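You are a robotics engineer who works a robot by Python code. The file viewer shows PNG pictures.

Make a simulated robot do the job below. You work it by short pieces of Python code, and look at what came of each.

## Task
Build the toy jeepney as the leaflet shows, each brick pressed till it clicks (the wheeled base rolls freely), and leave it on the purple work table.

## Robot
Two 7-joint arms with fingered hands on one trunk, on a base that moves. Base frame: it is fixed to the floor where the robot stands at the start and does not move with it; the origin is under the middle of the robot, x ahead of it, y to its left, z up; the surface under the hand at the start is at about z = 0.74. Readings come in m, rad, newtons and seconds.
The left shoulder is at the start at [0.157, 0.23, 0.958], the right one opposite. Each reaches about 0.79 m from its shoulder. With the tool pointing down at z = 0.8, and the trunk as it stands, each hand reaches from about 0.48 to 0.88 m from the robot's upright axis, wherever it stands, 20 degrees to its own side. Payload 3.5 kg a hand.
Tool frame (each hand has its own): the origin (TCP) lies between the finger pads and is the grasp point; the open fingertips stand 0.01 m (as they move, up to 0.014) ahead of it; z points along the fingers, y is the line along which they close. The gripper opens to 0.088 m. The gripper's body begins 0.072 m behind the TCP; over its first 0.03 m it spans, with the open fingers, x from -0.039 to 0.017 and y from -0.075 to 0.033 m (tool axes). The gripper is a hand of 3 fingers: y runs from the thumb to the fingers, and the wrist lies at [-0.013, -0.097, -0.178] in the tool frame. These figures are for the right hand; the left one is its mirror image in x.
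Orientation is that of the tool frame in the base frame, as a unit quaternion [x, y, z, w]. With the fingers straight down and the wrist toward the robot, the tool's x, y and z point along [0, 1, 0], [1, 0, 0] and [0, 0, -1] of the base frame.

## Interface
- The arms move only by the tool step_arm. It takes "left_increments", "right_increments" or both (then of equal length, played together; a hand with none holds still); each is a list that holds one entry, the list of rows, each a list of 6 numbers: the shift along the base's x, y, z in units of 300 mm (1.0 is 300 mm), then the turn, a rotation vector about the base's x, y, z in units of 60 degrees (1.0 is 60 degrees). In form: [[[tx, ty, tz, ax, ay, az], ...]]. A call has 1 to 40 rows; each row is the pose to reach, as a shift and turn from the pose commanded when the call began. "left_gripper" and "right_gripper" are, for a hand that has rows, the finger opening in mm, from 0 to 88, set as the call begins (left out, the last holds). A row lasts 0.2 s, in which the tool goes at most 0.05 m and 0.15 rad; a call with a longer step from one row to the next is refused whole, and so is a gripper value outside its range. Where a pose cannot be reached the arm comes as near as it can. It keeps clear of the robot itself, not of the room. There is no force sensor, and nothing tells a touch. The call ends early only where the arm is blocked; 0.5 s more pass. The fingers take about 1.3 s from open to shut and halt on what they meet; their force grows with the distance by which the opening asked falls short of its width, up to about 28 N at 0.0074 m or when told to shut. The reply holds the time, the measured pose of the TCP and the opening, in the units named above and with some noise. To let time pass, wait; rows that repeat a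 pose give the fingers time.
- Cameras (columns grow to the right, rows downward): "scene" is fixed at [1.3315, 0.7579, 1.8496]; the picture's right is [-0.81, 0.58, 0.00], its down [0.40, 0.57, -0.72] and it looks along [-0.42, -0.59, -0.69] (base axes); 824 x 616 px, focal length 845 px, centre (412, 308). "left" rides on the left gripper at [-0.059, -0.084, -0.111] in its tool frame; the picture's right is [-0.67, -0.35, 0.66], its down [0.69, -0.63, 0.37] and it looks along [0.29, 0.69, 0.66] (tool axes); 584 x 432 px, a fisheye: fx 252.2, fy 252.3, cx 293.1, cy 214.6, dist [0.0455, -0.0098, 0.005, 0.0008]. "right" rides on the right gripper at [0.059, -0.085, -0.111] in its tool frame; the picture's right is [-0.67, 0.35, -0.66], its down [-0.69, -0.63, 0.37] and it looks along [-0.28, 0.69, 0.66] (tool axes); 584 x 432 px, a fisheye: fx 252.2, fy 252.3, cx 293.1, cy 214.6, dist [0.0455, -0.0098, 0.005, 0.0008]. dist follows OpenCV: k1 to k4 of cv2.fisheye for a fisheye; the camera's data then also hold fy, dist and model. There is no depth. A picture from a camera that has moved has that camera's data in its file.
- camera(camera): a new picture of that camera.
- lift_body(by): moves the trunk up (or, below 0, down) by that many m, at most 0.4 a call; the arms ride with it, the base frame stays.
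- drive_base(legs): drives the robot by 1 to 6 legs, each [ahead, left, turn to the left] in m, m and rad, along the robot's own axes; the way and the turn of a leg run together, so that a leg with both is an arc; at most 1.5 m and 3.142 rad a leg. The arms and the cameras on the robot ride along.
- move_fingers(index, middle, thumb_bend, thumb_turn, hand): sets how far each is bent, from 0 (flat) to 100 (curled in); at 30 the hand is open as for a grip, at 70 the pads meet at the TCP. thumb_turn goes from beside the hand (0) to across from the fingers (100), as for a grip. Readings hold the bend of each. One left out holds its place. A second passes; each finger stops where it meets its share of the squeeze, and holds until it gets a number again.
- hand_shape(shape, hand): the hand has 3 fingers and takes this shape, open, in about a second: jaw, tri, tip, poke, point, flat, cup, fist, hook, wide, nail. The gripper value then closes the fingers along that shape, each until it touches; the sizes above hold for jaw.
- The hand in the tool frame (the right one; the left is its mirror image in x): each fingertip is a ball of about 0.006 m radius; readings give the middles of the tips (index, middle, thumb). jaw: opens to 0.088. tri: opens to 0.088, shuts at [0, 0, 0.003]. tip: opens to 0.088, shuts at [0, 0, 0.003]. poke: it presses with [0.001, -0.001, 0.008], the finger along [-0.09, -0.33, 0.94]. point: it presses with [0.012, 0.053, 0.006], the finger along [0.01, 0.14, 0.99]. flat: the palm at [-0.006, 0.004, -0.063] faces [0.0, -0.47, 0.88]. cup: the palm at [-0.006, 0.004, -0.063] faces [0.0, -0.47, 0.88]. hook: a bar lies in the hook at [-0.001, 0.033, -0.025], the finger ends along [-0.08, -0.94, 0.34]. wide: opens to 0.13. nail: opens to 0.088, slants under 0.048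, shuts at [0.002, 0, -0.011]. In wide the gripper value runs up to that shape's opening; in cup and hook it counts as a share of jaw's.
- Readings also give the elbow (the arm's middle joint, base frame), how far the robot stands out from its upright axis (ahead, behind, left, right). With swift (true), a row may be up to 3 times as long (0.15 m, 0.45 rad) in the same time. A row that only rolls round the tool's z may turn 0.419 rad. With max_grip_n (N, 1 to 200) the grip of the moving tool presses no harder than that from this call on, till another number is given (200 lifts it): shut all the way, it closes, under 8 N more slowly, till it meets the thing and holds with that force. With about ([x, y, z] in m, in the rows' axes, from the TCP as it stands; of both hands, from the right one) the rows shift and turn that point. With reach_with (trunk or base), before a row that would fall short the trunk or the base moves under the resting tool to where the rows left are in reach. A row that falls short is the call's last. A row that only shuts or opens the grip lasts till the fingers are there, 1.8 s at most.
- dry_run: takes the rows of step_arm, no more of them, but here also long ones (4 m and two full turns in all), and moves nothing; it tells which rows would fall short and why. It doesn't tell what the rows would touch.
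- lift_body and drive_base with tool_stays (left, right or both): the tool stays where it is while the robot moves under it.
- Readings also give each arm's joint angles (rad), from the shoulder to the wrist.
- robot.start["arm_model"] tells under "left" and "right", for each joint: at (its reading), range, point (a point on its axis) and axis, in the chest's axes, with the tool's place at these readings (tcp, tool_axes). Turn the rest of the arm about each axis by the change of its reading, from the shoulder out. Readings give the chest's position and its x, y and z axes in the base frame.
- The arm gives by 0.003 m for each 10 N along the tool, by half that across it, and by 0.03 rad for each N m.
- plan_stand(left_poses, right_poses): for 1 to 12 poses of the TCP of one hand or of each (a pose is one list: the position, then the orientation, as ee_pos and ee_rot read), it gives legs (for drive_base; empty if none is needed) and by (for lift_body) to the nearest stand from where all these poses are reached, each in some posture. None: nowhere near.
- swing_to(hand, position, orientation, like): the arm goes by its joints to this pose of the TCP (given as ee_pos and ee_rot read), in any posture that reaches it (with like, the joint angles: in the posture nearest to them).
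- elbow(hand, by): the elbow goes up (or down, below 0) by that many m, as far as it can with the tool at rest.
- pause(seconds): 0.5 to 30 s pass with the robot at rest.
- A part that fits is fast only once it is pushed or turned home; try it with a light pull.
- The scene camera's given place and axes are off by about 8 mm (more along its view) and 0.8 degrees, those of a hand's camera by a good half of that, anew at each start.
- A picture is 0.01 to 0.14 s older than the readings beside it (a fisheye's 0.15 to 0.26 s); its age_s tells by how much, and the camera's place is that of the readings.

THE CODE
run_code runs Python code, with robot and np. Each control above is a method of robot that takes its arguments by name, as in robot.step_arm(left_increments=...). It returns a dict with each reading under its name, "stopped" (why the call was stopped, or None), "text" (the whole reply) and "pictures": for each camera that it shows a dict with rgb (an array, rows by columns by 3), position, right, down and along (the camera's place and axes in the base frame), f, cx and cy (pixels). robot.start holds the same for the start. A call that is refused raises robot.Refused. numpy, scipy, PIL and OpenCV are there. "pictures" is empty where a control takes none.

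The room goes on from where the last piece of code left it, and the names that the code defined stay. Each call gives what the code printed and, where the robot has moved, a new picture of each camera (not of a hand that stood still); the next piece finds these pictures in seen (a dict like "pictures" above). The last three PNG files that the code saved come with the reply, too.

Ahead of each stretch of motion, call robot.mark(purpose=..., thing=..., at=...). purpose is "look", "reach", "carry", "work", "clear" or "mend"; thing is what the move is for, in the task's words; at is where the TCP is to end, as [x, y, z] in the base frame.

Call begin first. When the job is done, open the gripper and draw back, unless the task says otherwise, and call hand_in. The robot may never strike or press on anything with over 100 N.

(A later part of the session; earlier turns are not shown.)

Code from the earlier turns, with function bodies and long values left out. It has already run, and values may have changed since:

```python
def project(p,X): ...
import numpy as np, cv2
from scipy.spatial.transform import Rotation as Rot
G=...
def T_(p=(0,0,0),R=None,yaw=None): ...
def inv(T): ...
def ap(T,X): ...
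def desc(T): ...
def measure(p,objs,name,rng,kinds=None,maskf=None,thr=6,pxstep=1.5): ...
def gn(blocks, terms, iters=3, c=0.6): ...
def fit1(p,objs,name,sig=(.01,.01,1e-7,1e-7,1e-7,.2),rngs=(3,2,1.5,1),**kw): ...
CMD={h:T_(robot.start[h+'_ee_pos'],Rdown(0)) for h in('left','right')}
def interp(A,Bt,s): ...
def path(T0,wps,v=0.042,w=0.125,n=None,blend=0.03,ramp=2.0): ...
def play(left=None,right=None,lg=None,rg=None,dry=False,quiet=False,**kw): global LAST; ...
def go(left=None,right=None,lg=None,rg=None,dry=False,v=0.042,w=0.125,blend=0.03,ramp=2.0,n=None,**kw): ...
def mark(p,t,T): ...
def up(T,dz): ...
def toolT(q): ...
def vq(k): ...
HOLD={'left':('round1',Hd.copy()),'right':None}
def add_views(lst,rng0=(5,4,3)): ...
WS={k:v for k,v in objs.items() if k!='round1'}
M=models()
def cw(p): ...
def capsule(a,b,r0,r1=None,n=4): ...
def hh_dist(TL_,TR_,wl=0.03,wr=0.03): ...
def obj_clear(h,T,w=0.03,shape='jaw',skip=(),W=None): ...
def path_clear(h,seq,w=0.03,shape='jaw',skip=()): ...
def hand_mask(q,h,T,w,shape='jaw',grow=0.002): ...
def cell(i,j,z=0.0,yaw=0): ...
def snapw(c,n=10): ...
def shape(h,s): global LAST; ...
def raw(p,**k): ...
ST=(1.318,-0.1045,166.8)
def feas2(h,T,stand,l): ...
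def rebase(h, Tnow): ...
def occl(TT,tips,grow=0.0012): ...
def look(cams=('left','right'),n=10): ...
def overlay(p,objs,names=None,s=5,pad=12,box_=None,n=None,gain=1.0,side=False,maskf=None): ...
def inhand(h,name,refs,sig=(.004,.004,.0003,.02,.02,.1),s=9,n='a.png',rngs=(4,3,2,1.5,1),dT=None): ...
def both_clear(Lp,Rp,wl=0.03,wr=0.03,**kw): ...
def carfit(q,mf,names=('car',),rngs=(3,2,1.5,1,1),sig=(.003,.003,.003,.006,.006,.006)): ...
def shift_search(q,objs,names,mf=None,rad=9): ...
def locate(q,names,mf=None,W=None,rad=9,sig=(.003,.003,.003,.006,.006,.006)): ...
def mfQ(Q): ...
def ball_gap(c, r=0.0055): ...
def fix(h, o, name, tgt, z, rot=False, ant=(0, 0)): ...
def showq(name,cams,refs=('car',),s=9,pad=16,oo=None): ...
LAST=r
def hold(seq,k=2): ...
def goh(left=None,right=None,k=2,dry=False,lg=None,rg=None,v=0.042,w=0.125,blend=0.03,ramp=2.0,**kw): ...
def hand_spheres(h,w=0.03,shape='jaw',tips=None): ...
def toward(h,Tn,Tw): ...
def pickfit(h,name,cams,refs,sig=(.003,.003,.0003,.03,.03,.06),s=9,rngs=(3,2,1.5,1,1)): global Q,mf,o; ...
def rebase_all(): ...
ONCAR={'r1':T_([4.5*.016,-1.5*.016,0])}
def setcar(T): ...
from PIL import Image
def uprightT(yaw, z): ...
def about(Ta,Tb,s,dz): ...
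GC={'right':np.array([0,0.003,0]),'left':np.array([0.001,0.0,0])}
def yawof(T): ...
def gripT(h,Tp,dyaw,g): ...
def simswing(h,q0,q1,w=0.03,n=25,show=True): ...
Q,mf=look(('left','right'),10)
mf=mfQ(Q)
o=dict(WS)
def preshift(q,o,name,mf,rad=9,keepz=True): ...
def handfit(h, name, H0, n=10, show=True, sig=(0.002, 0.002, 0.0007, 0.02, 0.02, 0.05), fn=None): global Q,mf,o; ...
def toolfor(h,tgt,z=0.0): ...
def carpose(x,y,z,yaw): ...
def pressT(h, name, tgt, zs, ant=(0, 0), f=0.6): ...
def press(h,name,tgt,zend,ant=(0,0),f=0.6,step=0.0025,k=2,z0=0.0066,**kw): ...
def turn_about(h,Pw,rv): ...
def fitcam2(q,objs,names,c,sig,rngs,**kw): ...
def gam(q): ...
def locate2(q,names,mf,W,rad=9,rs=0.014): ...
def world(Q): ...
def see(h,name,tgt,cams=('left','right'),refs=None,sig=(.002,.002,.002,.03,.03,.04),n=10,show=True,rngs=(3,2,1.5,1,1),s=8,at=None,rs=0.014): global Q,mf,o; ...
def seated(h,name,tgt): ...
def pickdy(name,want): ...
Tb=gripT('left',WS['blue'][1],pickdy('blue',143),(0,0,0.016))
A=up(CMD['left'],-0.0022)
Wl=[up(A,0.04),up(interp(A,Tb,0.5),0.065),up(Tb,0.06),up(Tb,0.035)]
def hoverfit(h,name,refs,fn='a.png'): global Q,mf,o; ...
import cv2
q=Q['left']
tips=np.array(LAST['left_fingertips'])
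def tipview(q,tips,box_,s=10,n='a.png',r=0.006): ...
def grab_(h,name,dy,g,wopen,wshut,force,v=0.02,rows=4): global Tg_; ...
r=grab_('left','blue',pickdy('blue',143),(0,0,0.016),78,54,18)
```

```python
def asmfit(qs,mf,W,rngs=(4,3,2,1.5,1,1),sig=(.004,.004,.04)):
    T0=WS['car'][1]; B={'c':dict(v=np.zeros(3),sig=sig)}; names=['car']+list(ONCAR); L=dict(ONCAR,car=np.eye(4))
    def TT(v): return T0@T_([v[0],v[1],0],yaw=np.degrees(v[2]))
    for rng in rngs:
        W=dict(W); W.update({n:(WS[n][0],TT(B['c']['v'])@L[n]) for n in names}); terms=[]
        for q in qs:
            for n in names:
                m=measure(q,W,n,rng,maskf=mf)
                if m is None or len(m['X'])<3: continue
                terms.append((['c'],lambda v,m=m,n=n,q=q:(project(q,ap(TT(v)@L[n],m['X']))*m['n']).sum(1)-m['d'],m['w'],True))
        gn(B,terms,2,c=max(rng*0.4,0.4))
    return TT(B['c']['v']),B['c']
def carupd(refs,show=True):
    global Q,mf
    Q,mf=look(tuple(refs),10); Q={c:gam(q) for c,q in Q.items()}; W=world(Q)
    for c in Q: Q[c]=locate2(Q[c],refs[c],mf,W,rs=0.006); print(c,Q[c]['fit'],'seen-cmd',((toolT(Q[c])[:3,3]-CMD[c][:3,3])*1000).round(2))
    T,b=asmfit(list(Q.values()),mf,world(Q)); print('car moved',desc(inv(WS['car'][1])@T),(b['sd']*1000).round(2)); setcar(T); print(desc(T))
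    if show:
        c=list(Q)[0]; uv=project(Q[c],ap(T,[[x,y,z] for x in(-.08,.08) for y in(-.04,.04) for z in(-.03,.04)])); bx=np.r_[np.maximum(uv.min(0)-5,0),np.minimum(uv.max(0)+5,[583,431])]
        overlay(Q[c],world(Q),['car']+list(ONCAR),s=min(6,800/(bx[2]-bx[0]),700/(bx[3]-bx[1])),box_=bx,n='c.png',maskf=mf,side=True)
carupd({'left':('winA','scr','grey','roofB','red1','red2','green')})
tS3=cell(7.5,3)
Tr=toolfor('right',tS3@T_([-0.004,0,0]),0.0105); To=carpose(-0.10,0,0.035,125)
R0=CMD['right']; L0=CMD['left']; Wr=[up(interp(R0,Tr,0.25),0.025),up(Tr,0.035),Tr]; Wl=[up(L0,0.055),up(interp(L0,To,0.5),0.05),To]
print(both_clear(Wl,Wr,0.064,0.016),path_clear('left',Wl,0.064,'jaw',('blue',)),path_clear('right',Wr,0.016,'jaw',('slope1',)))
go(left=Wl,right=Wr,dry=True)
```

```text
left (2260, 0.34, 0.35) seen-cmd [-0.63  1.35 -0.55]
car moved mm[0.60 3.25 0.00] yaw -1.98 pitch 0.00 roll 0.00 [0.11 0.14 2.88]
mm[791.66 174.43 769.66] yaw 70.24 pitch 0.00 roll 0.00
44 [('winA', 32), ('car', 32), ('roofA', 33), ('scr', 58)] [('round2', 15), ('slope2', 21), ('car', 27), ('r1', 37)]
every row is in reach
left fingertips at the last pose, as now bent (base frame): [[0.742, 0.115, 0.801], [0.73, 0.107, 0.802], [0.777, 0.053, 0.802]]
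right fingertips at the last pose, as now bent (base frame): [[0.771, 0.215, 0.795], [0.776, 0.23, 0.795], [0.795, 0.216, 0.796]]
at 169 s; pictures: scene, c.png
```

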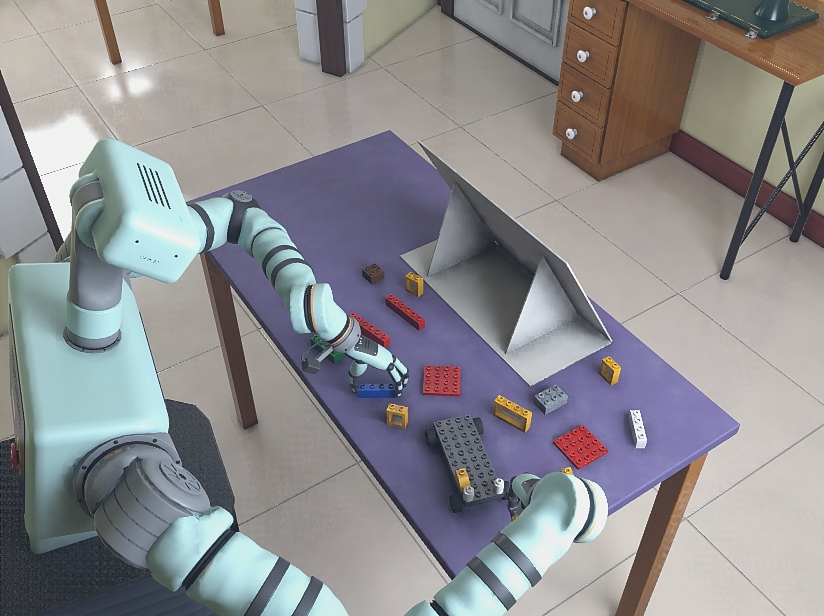

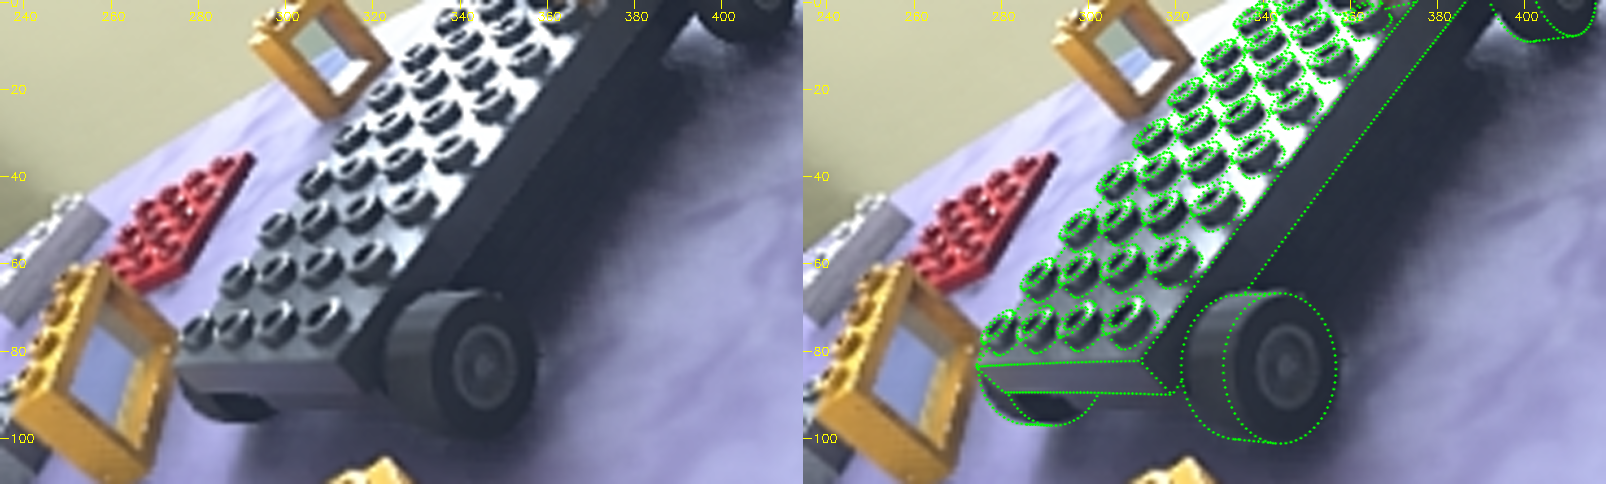

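```python
def held_clear(h,wps,skip=(),T0=None,end=0):
    n,H=HOLD[h]; d=M[WS[n][0]]['dim']; g=[np.linspace(-d[0]/2,d[0]/2,max(3,int(d[0]/.006))),np.linspace(-d[1]/2,d[1]/2,max(3,int(d[1]/.006))),[0,d[2]/2,d[2]]]
    P=np.array(np.meshgrid(*g)).reshape(3,-1).T; best={}; seq=path(CMD[h] if T0 is None else T0,wps,0.01,0.04,None,0.03,0)
    for T in seq[:len(seq)-end]:
        X=ap(T@H,P)
        for n2,(mn,To) in WS.items():
            if n2==n or n2 in skip or any(v and v[0]==n2 for v in HOLD.values()): continue
            e=M[mn]['dim']; lo=np.array([-e[0]/2,-e[1]/2,-0.03 if mn=='car' else 0]); hi=np.array([e[0]/2,e[1]/2,e[2]+(0 if mn=='tile' else G['SH'])]); c=ap(inv(To),X)
            best[n2]=min(best.get(n2,9),np.linalg.norm(c-np.clip(c,lo,hi),axis=1).min())
    return [(k,round(v*1000,1)) for k,v in sorted(best.items(),key=lambda x:x[1])[:4]]
print(held_clear('left',Wl),held_clear('right',Wr))
mark('carry','yellow slope brick',toolfor('right',tS3))
r=goh(left=Wl,right=Wr); print(r['right_joint angles'])
see('right','slope1',tS3)
```

```text
[('car', np.float64(14.3)), ('winA', np.float64(24.4)), ('scr', np.float64(44.8)), ('roofA', np.float64(47.9))] [('round2', np.float64(4.4)), ('car', np.float64(5.9)), ('slope2', np.float64(32.4)), ('r1', np.float64(32.7))]
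t=172.1 stopped: None
  left [0.7576, 0.0812, 0.8053] err mm [-0.2  0.9  0.6] rot mrad [3. 3. 3.] w 0.0606 tips [[-8.3, 36.1, 4.7], [7.8, 36.2, 3.1], [0.5, -34.9, 3.3]]
  right [0.7848, 0.2175, 0.7978] err mm [ 0.  -1.1  0.3] rot mrad [-5. -1.  6.] w 0.0128 tips [[7.1, 11.3, 3.1], [-5.3, 11.3, 3.2], [-0.1, -11.9, 0.9]]
[1.044, 0.88, -0.611, 1.941, 1.241, -1.927, 1.677]
left (2898, 0.31, 0.4) seen-cmd [-1.93  3.05 -1.69] [-2.7  1.7  2.5]
right (3683, 0.27, 0.48) seen-cmd [ 0.09 -2.11 -0.  ] [-1.4 -2.9  5.1]
prior mm[-5.98 -0.83 10.49] yaw 0.29 pitch 0.02 roll -0.18
fit   mm[-5.91 -1.24 10.40] yaw 0.28 pitch 1.46 roll -1.41 [(129, 130, 0.32), (150, 152, 0.2)] [ 0.26  0.42  0.38 12.9  10.96 13.88]
in hand mm[-4.94 2.25 17.40] yaw 179.75 pitch -1.06 roll 178.88
at 172 s; pictures: scene, right, left, a.png, b.png
```

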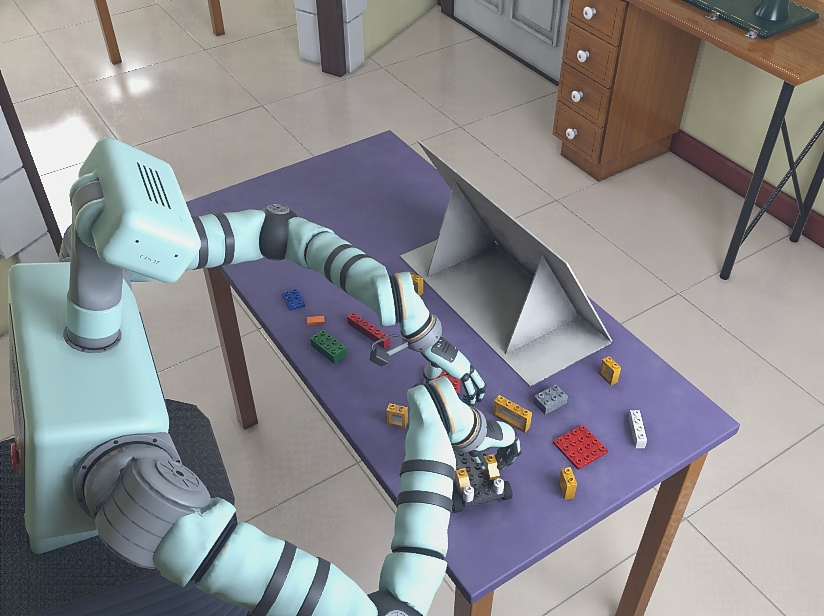

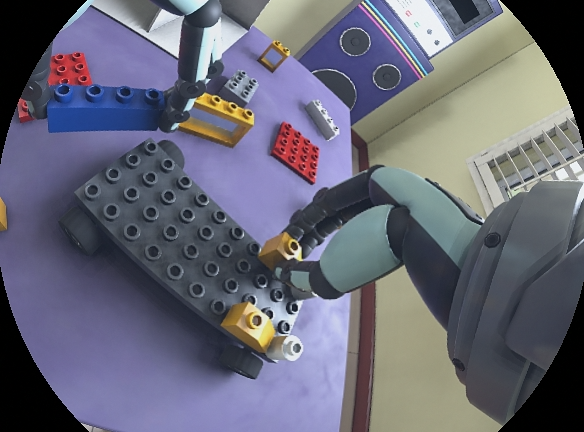

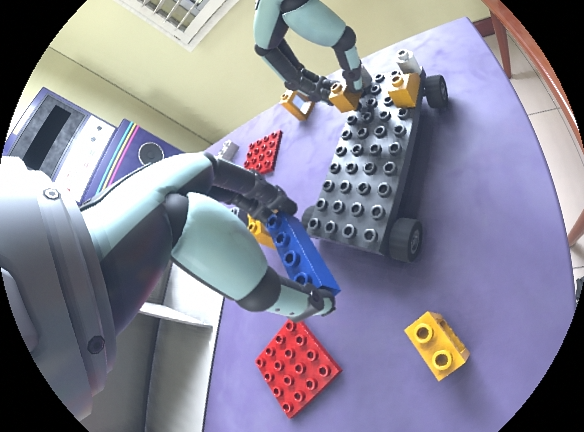

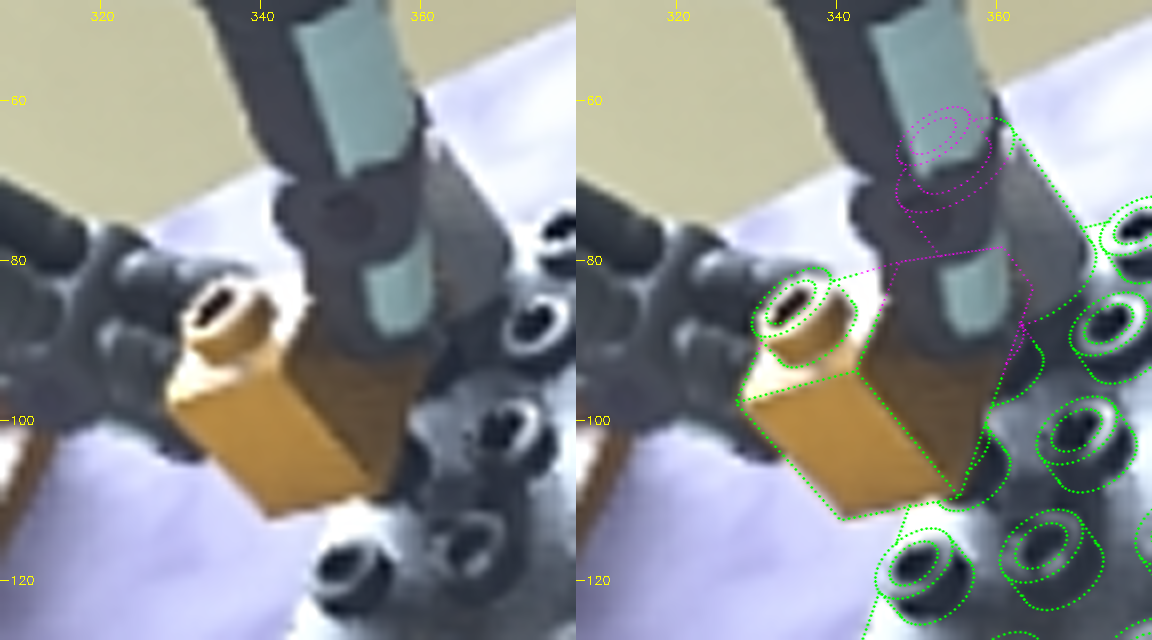

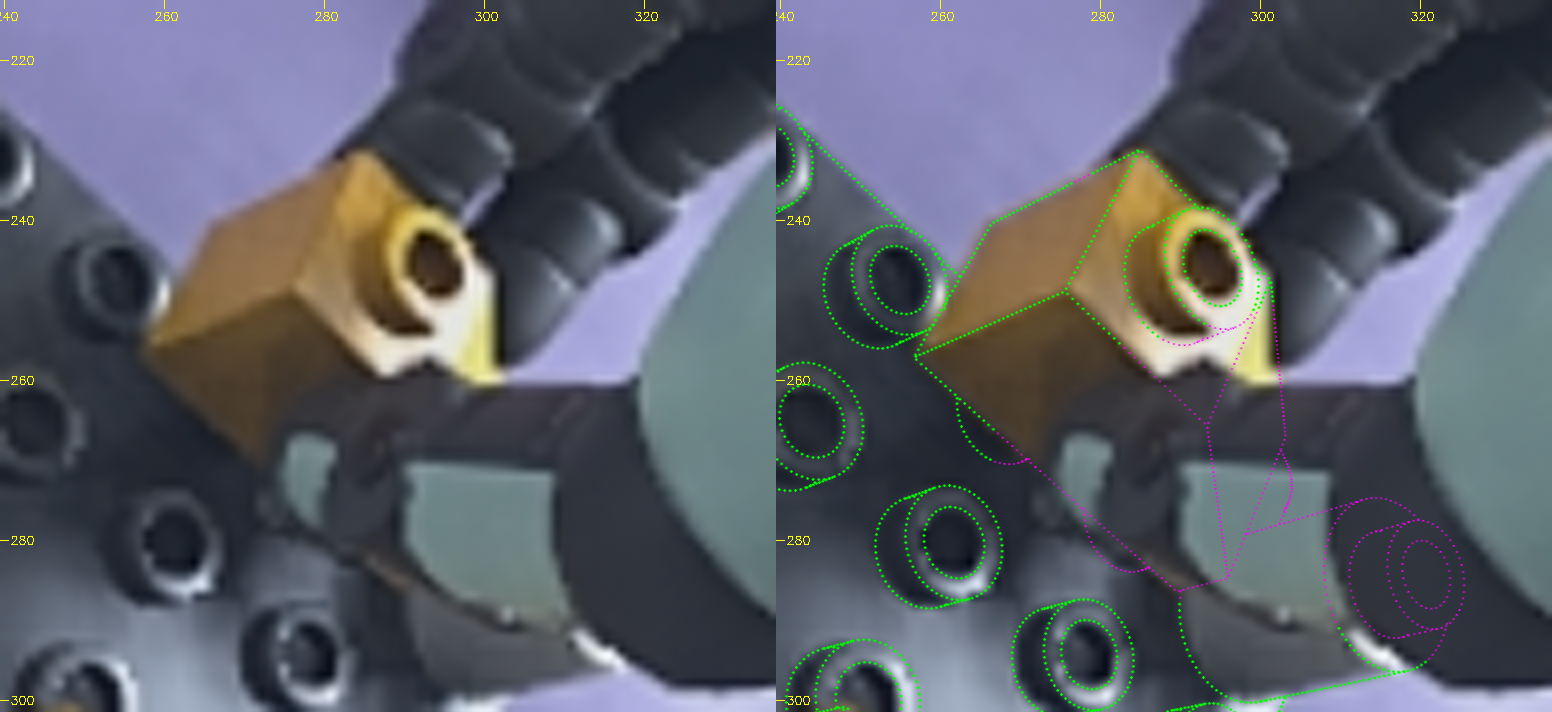

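```python
def press(h,name,tgt,zend,ant=(0,0),f=0.6,step=0.0025,k=2,z0=0.0070,**kw):
    z1=0.0058; n=int(np.ceil((z1-zend)/step)); zs=[z0]+list(np.linspace(z1,zend,n+1))
    Ts=pressT(h,name,tgt,zs,ant,f)
    seq=path(CMD[h],[Ts[0]],0.005,0.04,None,0.001,0)+Ts[1:]
    return play(**{h:hold(seq,k)},**kw)
mark('work','yellow slope brick',toolfor('right',tS3))
r=press('right','slope1',tS3,-0.002,ant=(0,0.0002),f=0.5)
see('right','slope1',tS3,sig=(.002,.002,.002,.05,.05,.06),rngs=(4,3,2,1.5,1,1))
```

```text
t=174.0 stopped: None
  right [0.7835, 0.2238, 0.7875] err mm [-2.  -0.6  2.5] rot mrad [-3.  1.  4.] w 0.0132 tips [[7.1, 11.3, 3.1], [-5.3, 11.3, 3.2], [-0.1, -11.9, 0.9]]
left (2801, 0.33, 0.41) seen-cmd [-1.35  3.33 -1.17] [-1.8  3.7  4.8]
right (3934, 0.31, 0.48) seen-cmd [-0.09 -2.01  1.68] [-1.5  0.3  3.9]
prior mm[0.02 0.45 -0.31] yaw -0.07 pitch 0.80 roll -0.53
fit   mm[0.13 0.02 0.34] yaw -0.39 pitch 0.13 roll -1.35 [(120, 121, 0.23), (150, 152, 0.21)] [ 0.27  0.46  0.41 14.1  11.5  14.46]
in hand mm[-5.05 1.82 16.75] yaw -179.94 pitch -0.39 roll 178.06
at 174 s; pictures: scene, right, a.png, b.png
```

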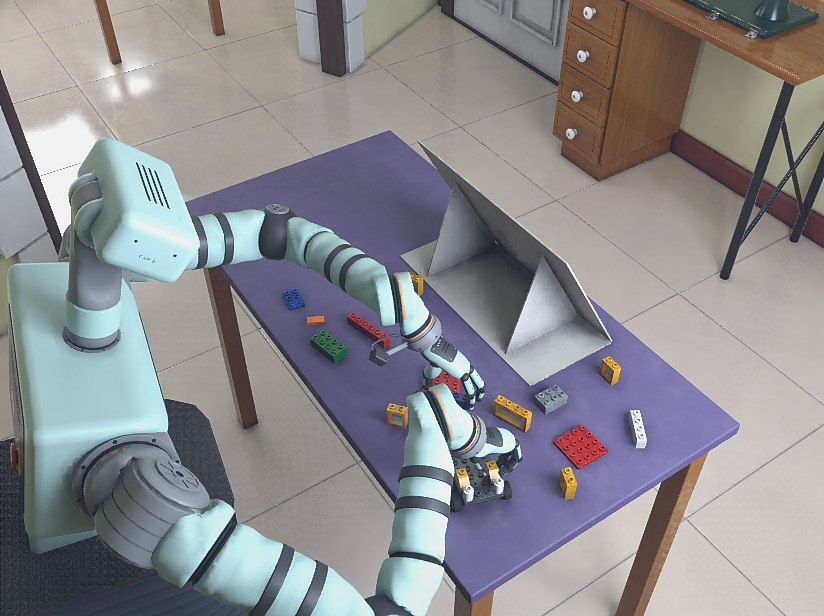

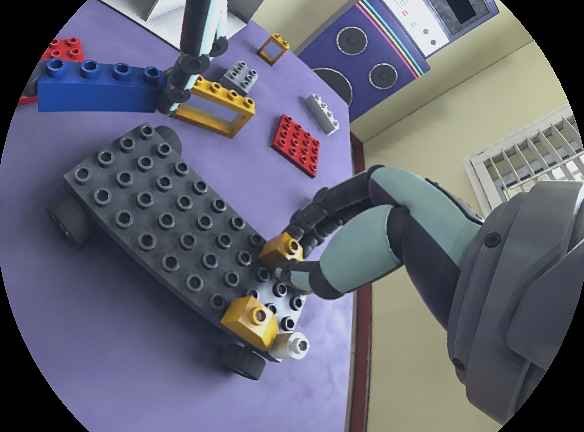

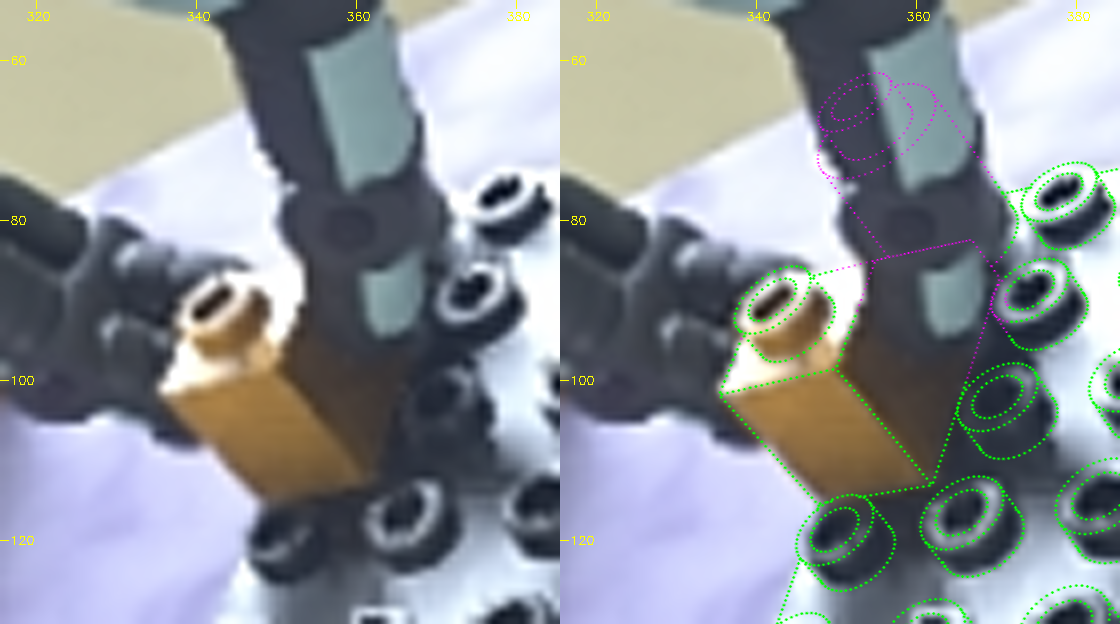

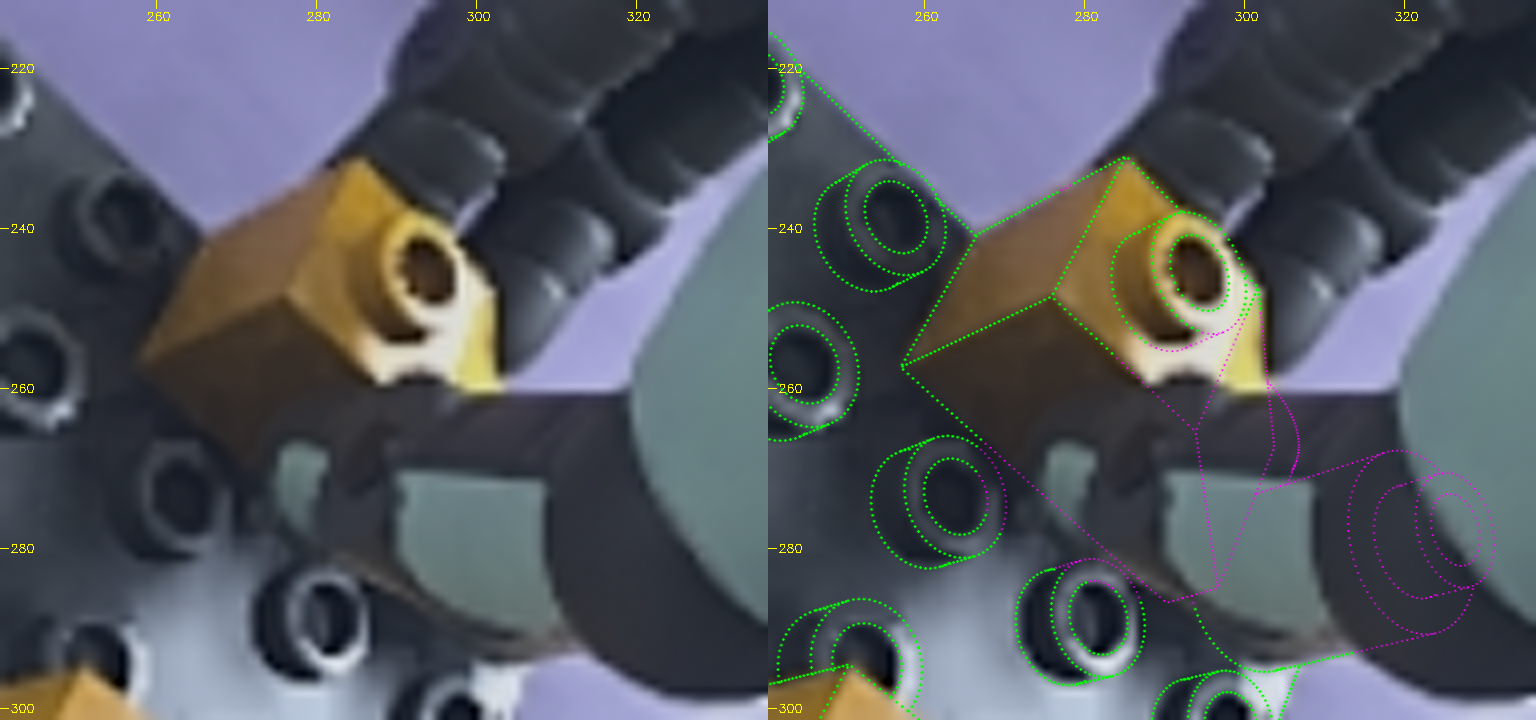

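```python
def home(h,name,tgt,more,pull,**kw):
    C0=CMD[h]; B=up(C0,-more); n=int(np.ceil(more/0.002))
    r=play(**{h:[up(C0,-more*(i+1)/n) for i in range(n)]+[B,B]},**kw)
    r=play(**{h:hold([up(B,pull*0.55),up(B,pull)],2)})
    see(h,name,tgt,at=tgt,rs=0.02)
home('right','slope1',tS3,0.0035,0.0068)
```

```text
t=174.9 stopped: None
  right [0.7855, 0.2224, 0.7868] err mm [-0.  -2.   5.3] rot mrad [-3.  4.  5.] w 0.0125 tips [[7.5, 10.8, 2.6], [-7.3, 10.6, 2.8], [0.1, -10.3, 1.7]]
t=175.8 stopped: None
  right [0.7853, 0.2244, 0.7889] err mm [-0.2  0.   0.6] rot mrad [-4. -2.  4.] w 0.0121 tips [[7.5, 10.8, 2.6], [-8.1, 10.3, 2.4], [0.0, -12.2, 1.9]]
left (2852, 0.31, 0.41) seen-cmd [ 0.07  2.85 -1.19] [-3.5  3.8 17.6]
right (3956, 0.32, 0.48) seen-cmd [ 0.1  -2.21 -1.1 ] [-4.5 -0.5 17.6]
prior mm[0.00 0.00 0.00] yaw 0.00 pitch 0.00 roll 0.00
fit   mm[0.08 -0.03 0.15] yaw -0.03 pitch 0.02 roll 0.21 [(118, 118, 0.2), (147, 150, 0.2)] [ 0.26  0.45  0.4  13.39 10.93 13.62]
in hand mm[-5.21 1.97 17.44] yaw -179.51 pitch -0.13 roll 179.73
at 176 s; pictures: scene, a.png, b.png
```

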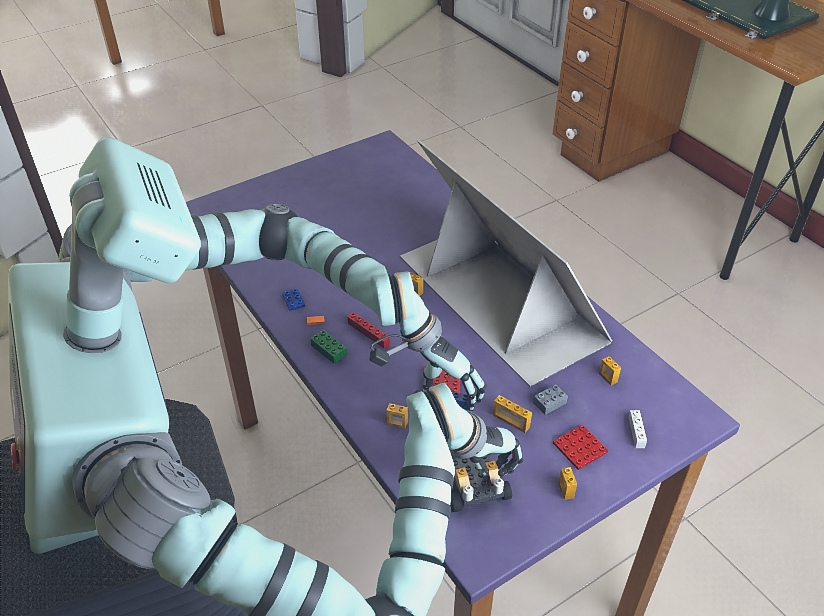

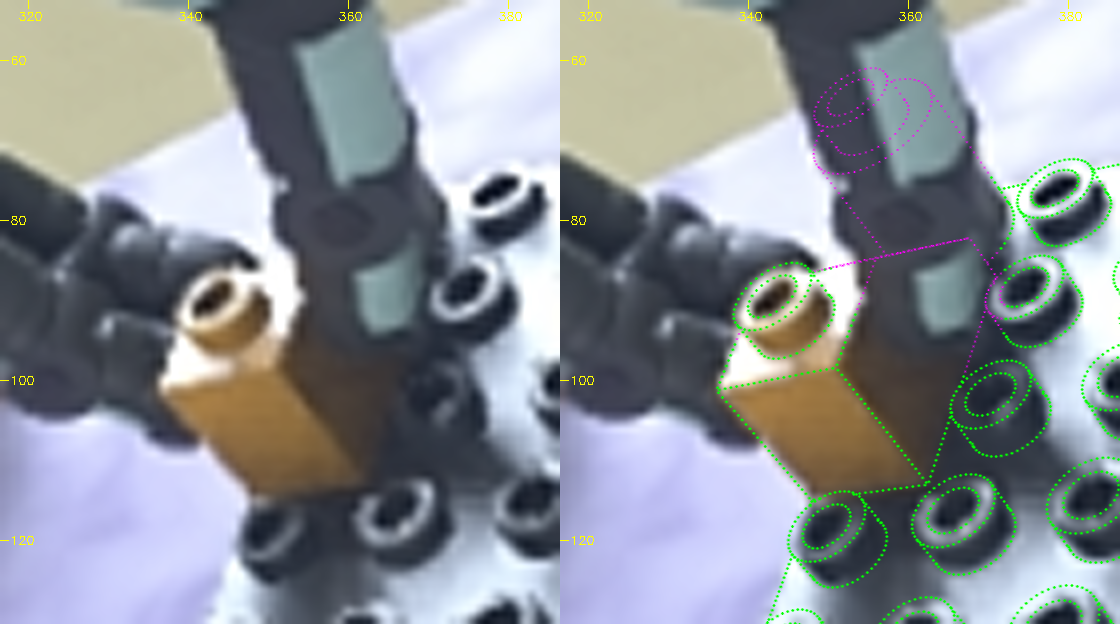

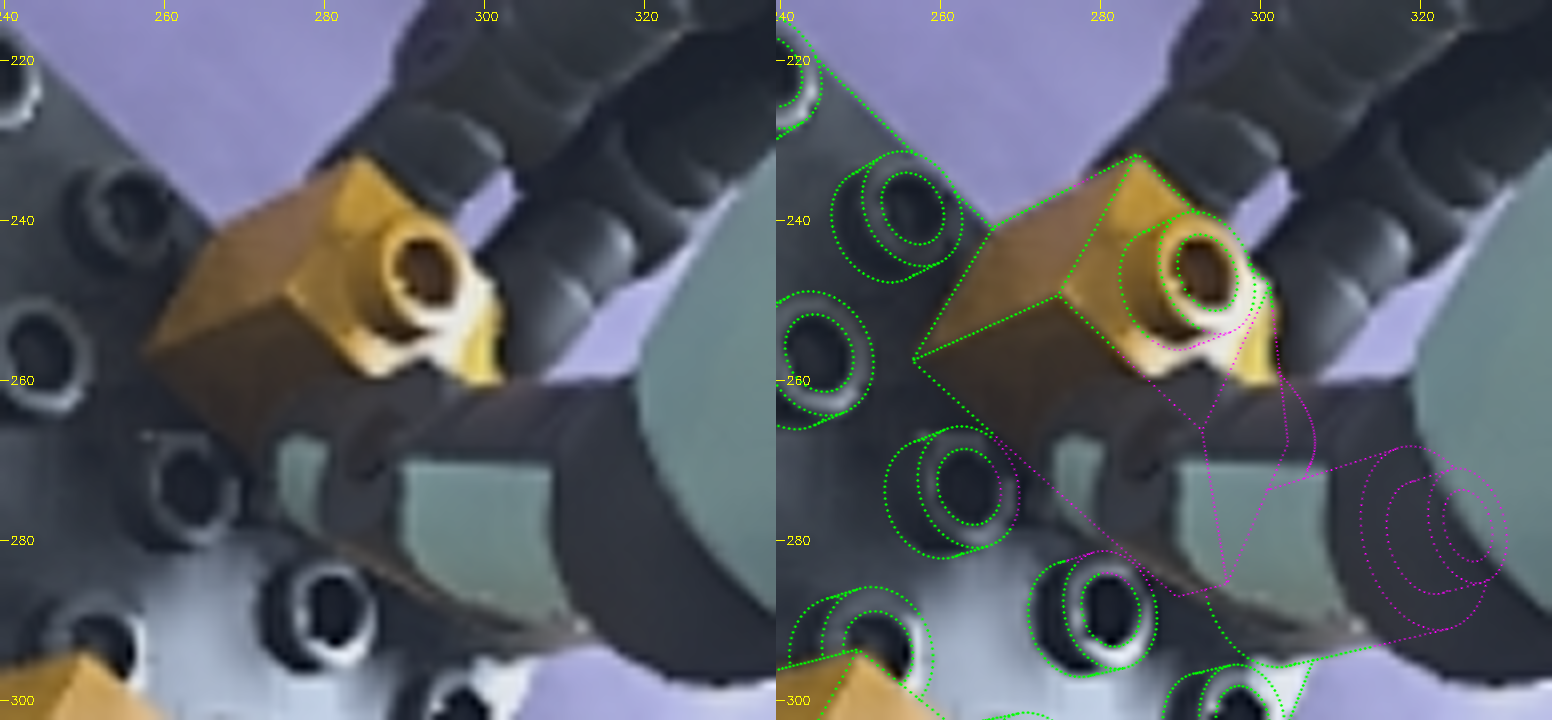

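```python
seated('right','slope1',tS3)
def oc(h,T,w,skip=(),k=3): return [(round(d*1000),n) for d,n in obj_clear(h,T,w,'jaw',tuple(skip)+tuple(v[0] for v in HOLD.values() if v))[:k]]
def pc(h,W,w,skip=()): return path_clear(h,W,w,'jaw',tuple(skip)+tuple(v[0] for v in HOLD.values() if v))
dyg=pickdy('grey',177); Tg=gripT('right',WS['grey'][1],dyg,(0,0,0.0172)); print(desc(Tg),feas2('right',Tg,ST,0.07),oc('right',Tg,0.062,['grey']))
A=up(CMD['right'],-0.001)
Wr=[up(A,0.04),up(interp(A,Tg,0.5),0.065),up(Tg,0.06),up(Tg,0.035)]
print(pc('right',Wr,0.03,['slope1','grey']))
for Lp in (CMD['left'],carpose(-0.13,-0.03,0.04,125),carpose(-0.14,-0.02,0.04,125),carpose(-0.16,-0.03,0.04,130),carpose(-0.12,-0.06,0.04,125)):
    print(desc(Lp),[round(1000*hh_dist(Lp,T,0.064,0.05)) for T in path(A,Wr+[Tg])[::2]],feas2('left',Lp,ST,0.07)[52:])
tG=cell(8,1.5); print(desc(gripT('right',tG,180,(0,0,0.0172))),feas2('right',gripT('right',tG,180,(0,0,0.0172)),ST,0.07))
```

```text
mm[595.92 151.65 755.72] yaw -93.17 pitch 0.00 roll -180.00  +  0.28 [ 1.9  0.4 -2.1  0.7 -1.4  0.6 -2.7] z1.04 -  0.68 [ 1.8  0.5 -1.7  0.7  1.7 -0.8  0.8] z1.01 [(20, 'scr'), (58, 'roofB'), (64, 'winD')]
[('car', 6), ('slope2', 8), ('round2', 10), ('r1', 21)]
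mm[757.84 80.32 804.66] yaw -145.00 pitch 0.00 roll -180.00 [48, 42, 13, 23, 17] -  0.96 [ 1.5  0.6 -1.1  1.6  1.3 -1.3  1.0] z0.96
mm[775.93 41.95 809.66] yaw -145.00 pitch 0.00 roll -180.00 [77, 59, 36, 48, 31] -  0.78 [ 1.2  0.4 -0.7  1.7  1.3 -1.7  0.9] z0.87
mm[763.14 35.92 809.66] yaw -145.00 pitch 0.00 roll -180.00 [90, 70, 38, 41, 22] -  0.81 [ 1.2  0.4 -0.6  1.7  1.3 -1.8  0.9] z0.86
mm[765.78 13.71 809.66] yaw -140.00 pitch 0.00 roll -180.00 [104, 86, 57, 57, 34] -  0.72 [ 1.1  0.5 -0.6  1.8  1.3 -1.8  1.0] z0.86
mm[807.54 41.21 809.66] yaw -145.00 pitch 0.00 roll -180.00 [57, 51, 51, 77, 60] -  0.66 [ 1.2  0.5 -0.7  1.9  1.3 -1.8  1.0] z0.87
mm[811.51 229.67 786.86] yaw -19.76 pitch 0.00 roll 180.00  +  0.99 [ 1.2  1.1 -0.8  1.5 -1.7  1.4  1.8] z0.95 -  0.81 [ 1.0  0.7 -0.2  1.5  2.1 -2.0 -0.3] z0.86
at 176 s; pictures: none, as the robot has not moved
```

```python
Lp=carpose(-0.115,-0.048,0.046,125); print(held_clear('left',[Lp]))
mark('clear','yellow slope brick',up(A,0.04)); play(right=[A],quiet=True)
mark('reach','grey 2x3 brick',Tg)
pr=[A]*2+path(A,Wr,0.042,0.125,None,0.03,2.0); pl=[CMD['left']]*2+path(CMD['left'],[Lp],0.015,0.125,None,0.03,2.0)
r=play(left=pl,right=hold(pr,2),rg=30); print(r['right_joint angles'])
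hoverfit('right','grey',('scr','roofA','winD','roofB'))
```

```text
[('winA', np.float64(14.8)), ('car', np.float64(16.2)), ('scr', np.float64(52.9)), ('roofA', np.float64(57.2))]
t=181.8 stopped: None
  left [0.7978, 0.0508, 0.8165] err mm [-0.1  0.8  0.8] rot mrad [4. 1. 3.] w 0.063 tips [[-8.7, 35.8, 5.1], [7.7, 35.6, 3.1], [-0.4, -34.0, 3.4]]
  right [0.5964, 0.152, 0.7908] err mm [0.5 0.3 0.1] rot mrad [3. 3. 2.] w 0.0301 tips [[7.1, 20.7, 2.8], [-7.2, 21.1, 2.6], [0.1, -22.2, 1.9]]
[1.487, 0.414, -0.698, 0.866, 1.063, -1.323, 0.831]
right (2238, 0.24, 0.47) seen-cmd [ 2.04 -2.99  0.15] [6.1 0.1 2.1]
grey moved mm[0.07 -0.00 0.00] yaw -0.13 pitch 0.00 roll 0.00 [(487, 491, 0.23)] [0.08 0.07 0.   0.   0.   4.34]
at 182 s; pictures: scene, right, left, a.png
```

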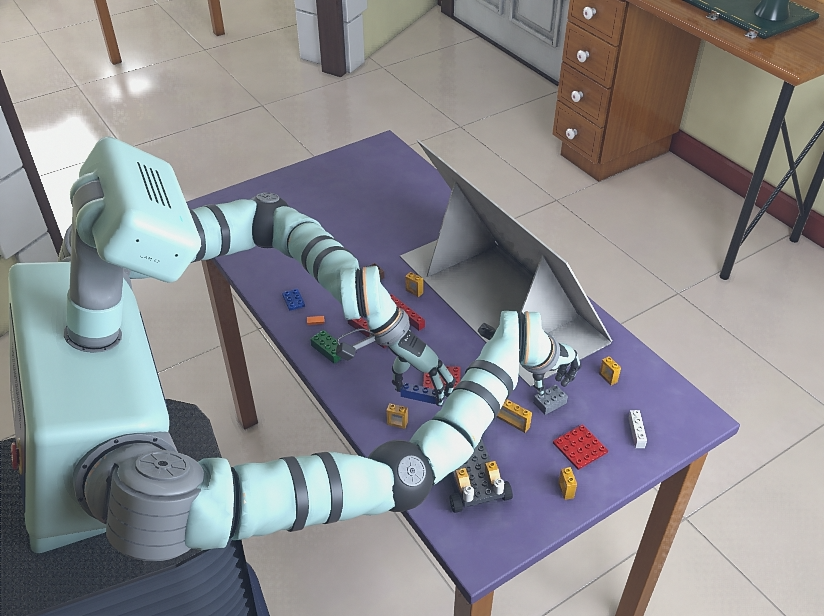

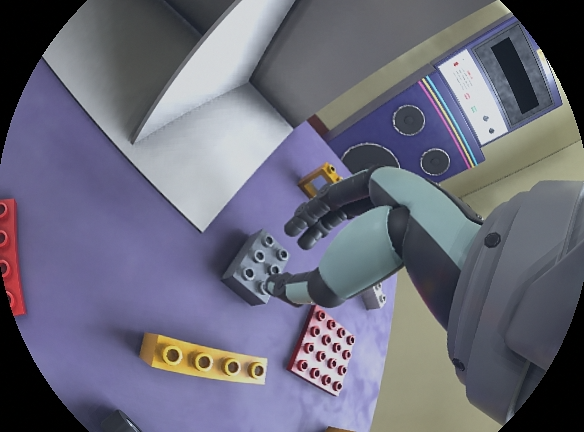

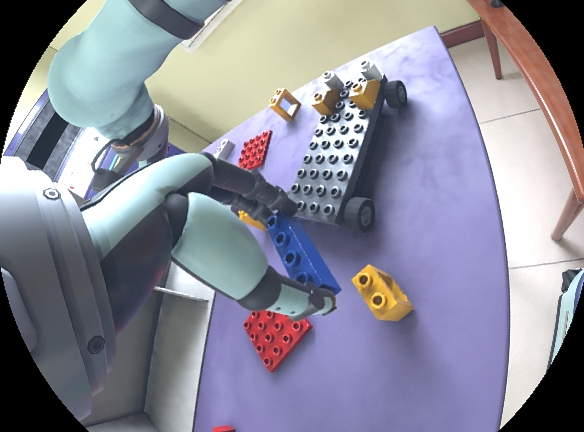

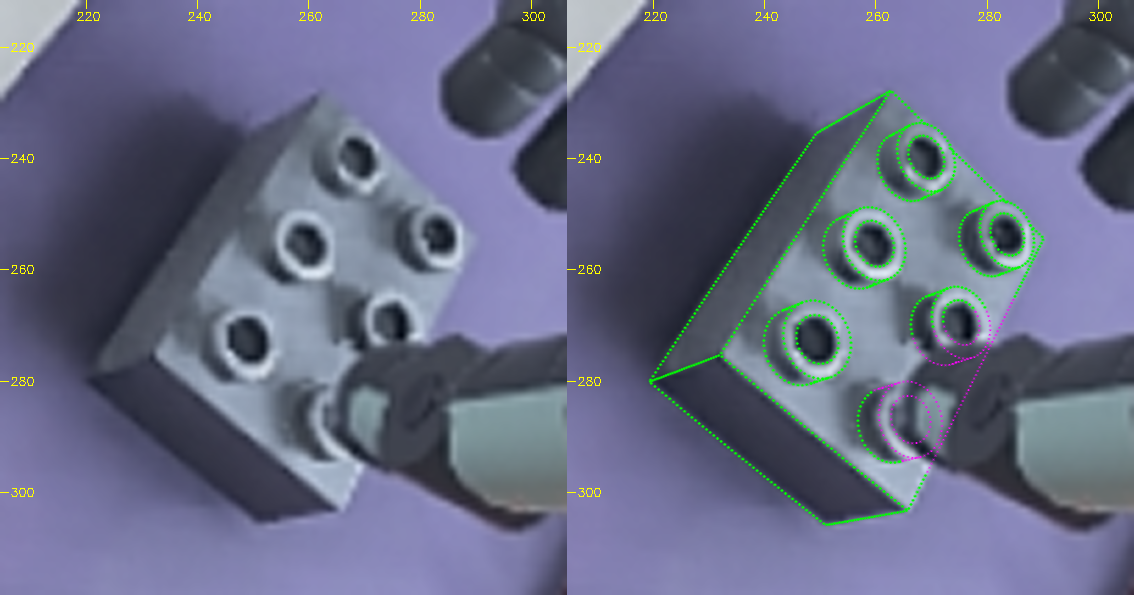

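```python
GC['right']=np.array([0,0.0022,0])
r=grab_('right','grey',dyg,(0,0,0.0172),64,38,24,v=0.011)
carupd({'left':('winA','roofA','winC','roofB','red2')},show=False)
tG=cell(8,1.5,0,180 if dyg==0 else 0); Tr=toolfor('right',tG,0.030); print(desc(Tr))
R0=CMD['right']; L0=CMD['left']
Wr=[up(R0,0.065),up(interp(R0,Tr,0.5),0.055),up(Tr,0.02),Tr]
for x,y,z,yaw in((-0.07,-0.01,0.05,150),(-0.08,-0.01,0.045,140),(-0.09,0.0,0.04,140),(-0.07,0.0,0.04,125)):
    To=carpose(x,y,z,yaw); print((x,y,z,yaw),round(1000*hh_dist(To,up(Tr,-0.03),0.064,0.06)),feas2('left',To,ST,0.07)[52:])
print(held_clear('right',Wr),pc('right',Wr,0.048))
go(right=Wr,dry=True)
```

```text
t=185.5 stopped: None
  right [0.5937, 0.1556, 0.7558] err mm [0.4 0.9 0.2] rot mrad [1. 1. 4.] w 0.0419 tips [[7.2, 25.9, 3.7], [-8.3, 27.2, 3.5], [0.0, -29.8, 1.7]]
right grey shift [0. 0.] in hand mm[0.02 2.79 17.27] yaw 89.93 pitch 0.72 roll -179.53 [(475, 497, 0.24)] [0.48 0.23 0.43 6.45 7.12 4.29]
left (1586, 0.34, 0.33) seen-cmd [-1.59  0.96 -0.41]
car moved mm[0.05 0.55 0.00] yaw -0.87 pitch 0.00 roll 0.00 [0.06 0.06 1.16]
mm[791.15 174.67 769.66] yaw 69.37 pitch 0.00 roll 0.00
mm[811.91 229.44 816.96] yaw -20.70 pitch 0.47 roll -179.28
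(-0.07, -0.01, 0.05, 150) 57 -  0.90 [ 1.9  0.5 -1.6  1.6  1.4 -1.3  1.8] z1.07
(-0.08, -0.01, 0.045, 140) 58 -  0.93 [ 1.7  0.5 -1.3  1.6  1.3 -1.4  1.5] z1.01
(-0.09, 0.0, 0.04, 140) 70 -  0.96 [ 1.8  0.6 -1.4  1.6  1.3 -1.3  1.4] z1.02
(-0.07, 0.0, 0.04, 125) 40 -  0.96 [ 1.9  0.6 -1.5  1.5  1.4 -1.0  1.1] z1.05
[('slope2', np.float64(6.2)), ('slope1', np.float64(6.2)), ('round2', np.float64(6.2)), ('r1', np.float64(6.2))] [('slope1', 17), ('slope2', 18), ('r1', 22), ('scr', 26)]
every row is in reach
at 185 s; pictures: scene, right, left, b.png
```

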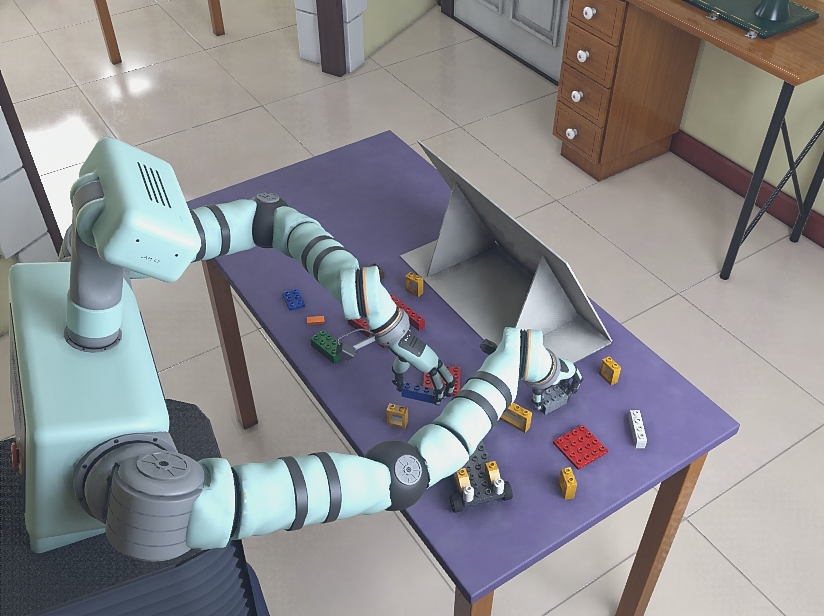

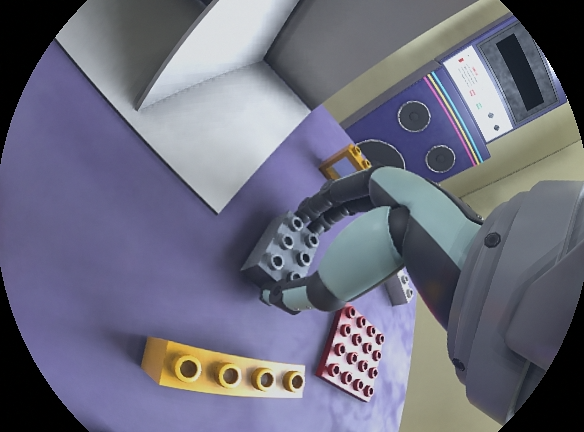

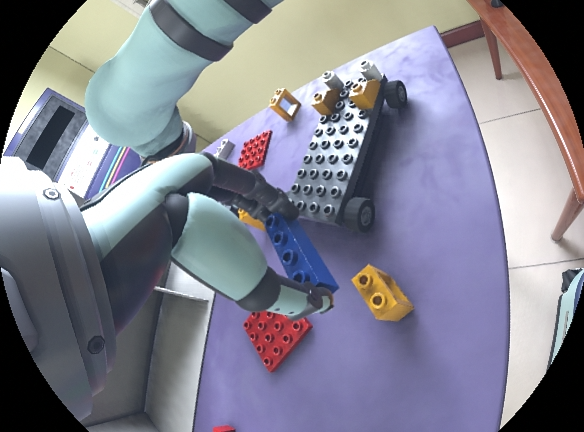

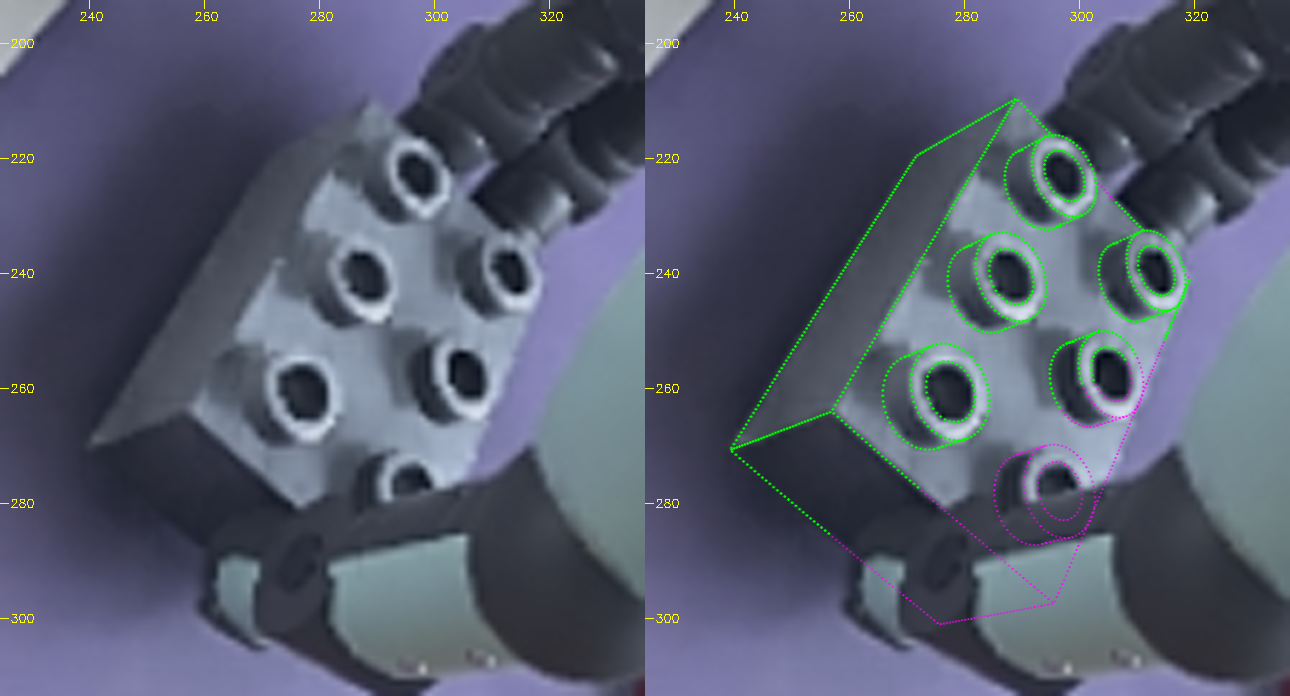

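```python
Tr=toolfor('right',tG,0.0275); Wr=[up(R0,0.065),up(interp(R0,Tr,0.5),0.055),up(Tr,0.018),Tr]; To=carpose(-0.078,-0.008,0.042,142)
def duo(Wl,Wr,dl=0,dr=0,k=2,wl=0.05,wr=0.05,run=True,vl=0.042,vr=0.042,**kw):
    # both hands along their paths; dl, dr: rows by which a hand starts later; both end together
    pl=[CMD['left']]*dl+path(CMD['left'],Wl,vl,0.125,None,0.03,2.0); pr=[CMD['right']]*dr+path(CMD['right'],Wr,vr,0.125,None,0.03,2.0); n=max(len(pl),len(pr))
    pl=[CMD['left']]*dl+path(CMD['left'],Wl,vl,0.125,n-dl,0.03,2.0); pr=[CMD['right']]*dr+path(CMD['right'],Wr,vr,0.125,n-dr,0.03,2.0)
    d=min(hh_dist(a,b,wl,wr) for a,b in zip(pl,pr)); print('rows',n,'hand gap',round(d*1000))
    if not run or d<0.02: return play(left=pl,right=pr,dry=True)
    r=play(left=hold(pl,k),right=hold(pr,k),**kw); print(r['left_joint angles'],r['right_joint angles']); return r
print(held_clear('left',[To]))
mark('carry','grey 2x3 brick',toolfor('right',tG))
r=duo([To],Wr,dl=6,wl=0.064,wr=0.048)
see('right','grey',tG)
```

```text
[('winA', np.float64(16.6)), ('car', np.float64(20.9)), ('scr', np.float64(52.6)), ('roofA', np.float64(70.4))]
rows 14 hand gap 43
t=189.9 stopped: None
  left [0.7703, 0.1002, 0.812] err mm [-0.9  1.3  0.3] rot mrad [-1. -3. -4.] w 0.0568 tips [[-6.5, 32.1, 3.9], [7.4, 37.3, 3.4], [-0.3, -33.6, 3.2]]
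  right [0.8117, 0.2286, 0.8131] err mm [-0.2 -0.8 -1.4] rot mrad [-4. -1.  1.] w 0.0415 tips [[7.2, 25.9, 3.7], [-6.9, 26.5, 2.7], [0.6, -28.2, 2.8]]
[1.562, 0.471, -1.1, 1.593, 1.257, -1.571, 1.449] [1.025, 0.922, -0.386, 1.597, 2.133, -1.789, -0.239]
left (2931, 0.29, 0.43) seen-cmd [-2.27  2.77 -1.47] [-2.3 -1.4 -4.8]
right (1707, 0.37, 0.31) seen-cmd [ 3.84  3.01 -0.81] [-0.7  7.3 -1.5]
prior mm[-4.12 2.41 26.70] yaw -0.08 pitch -0.18 roll -0.38
fit   mm[-4.87 2.54 26.96] yaw -0.31 pitch 0.28 roll -0.59 [(461, 482, 0.33), (467, 494, 0.29)] [0.11 0.11 0.08 4.86 4.39 3.45]
in hand mm[0.14 2.04 17.01] yaw 90.15 pitch 0.25 roll -179.74
at 190 s; pictures: scene, right, left, a.png, b.png
```

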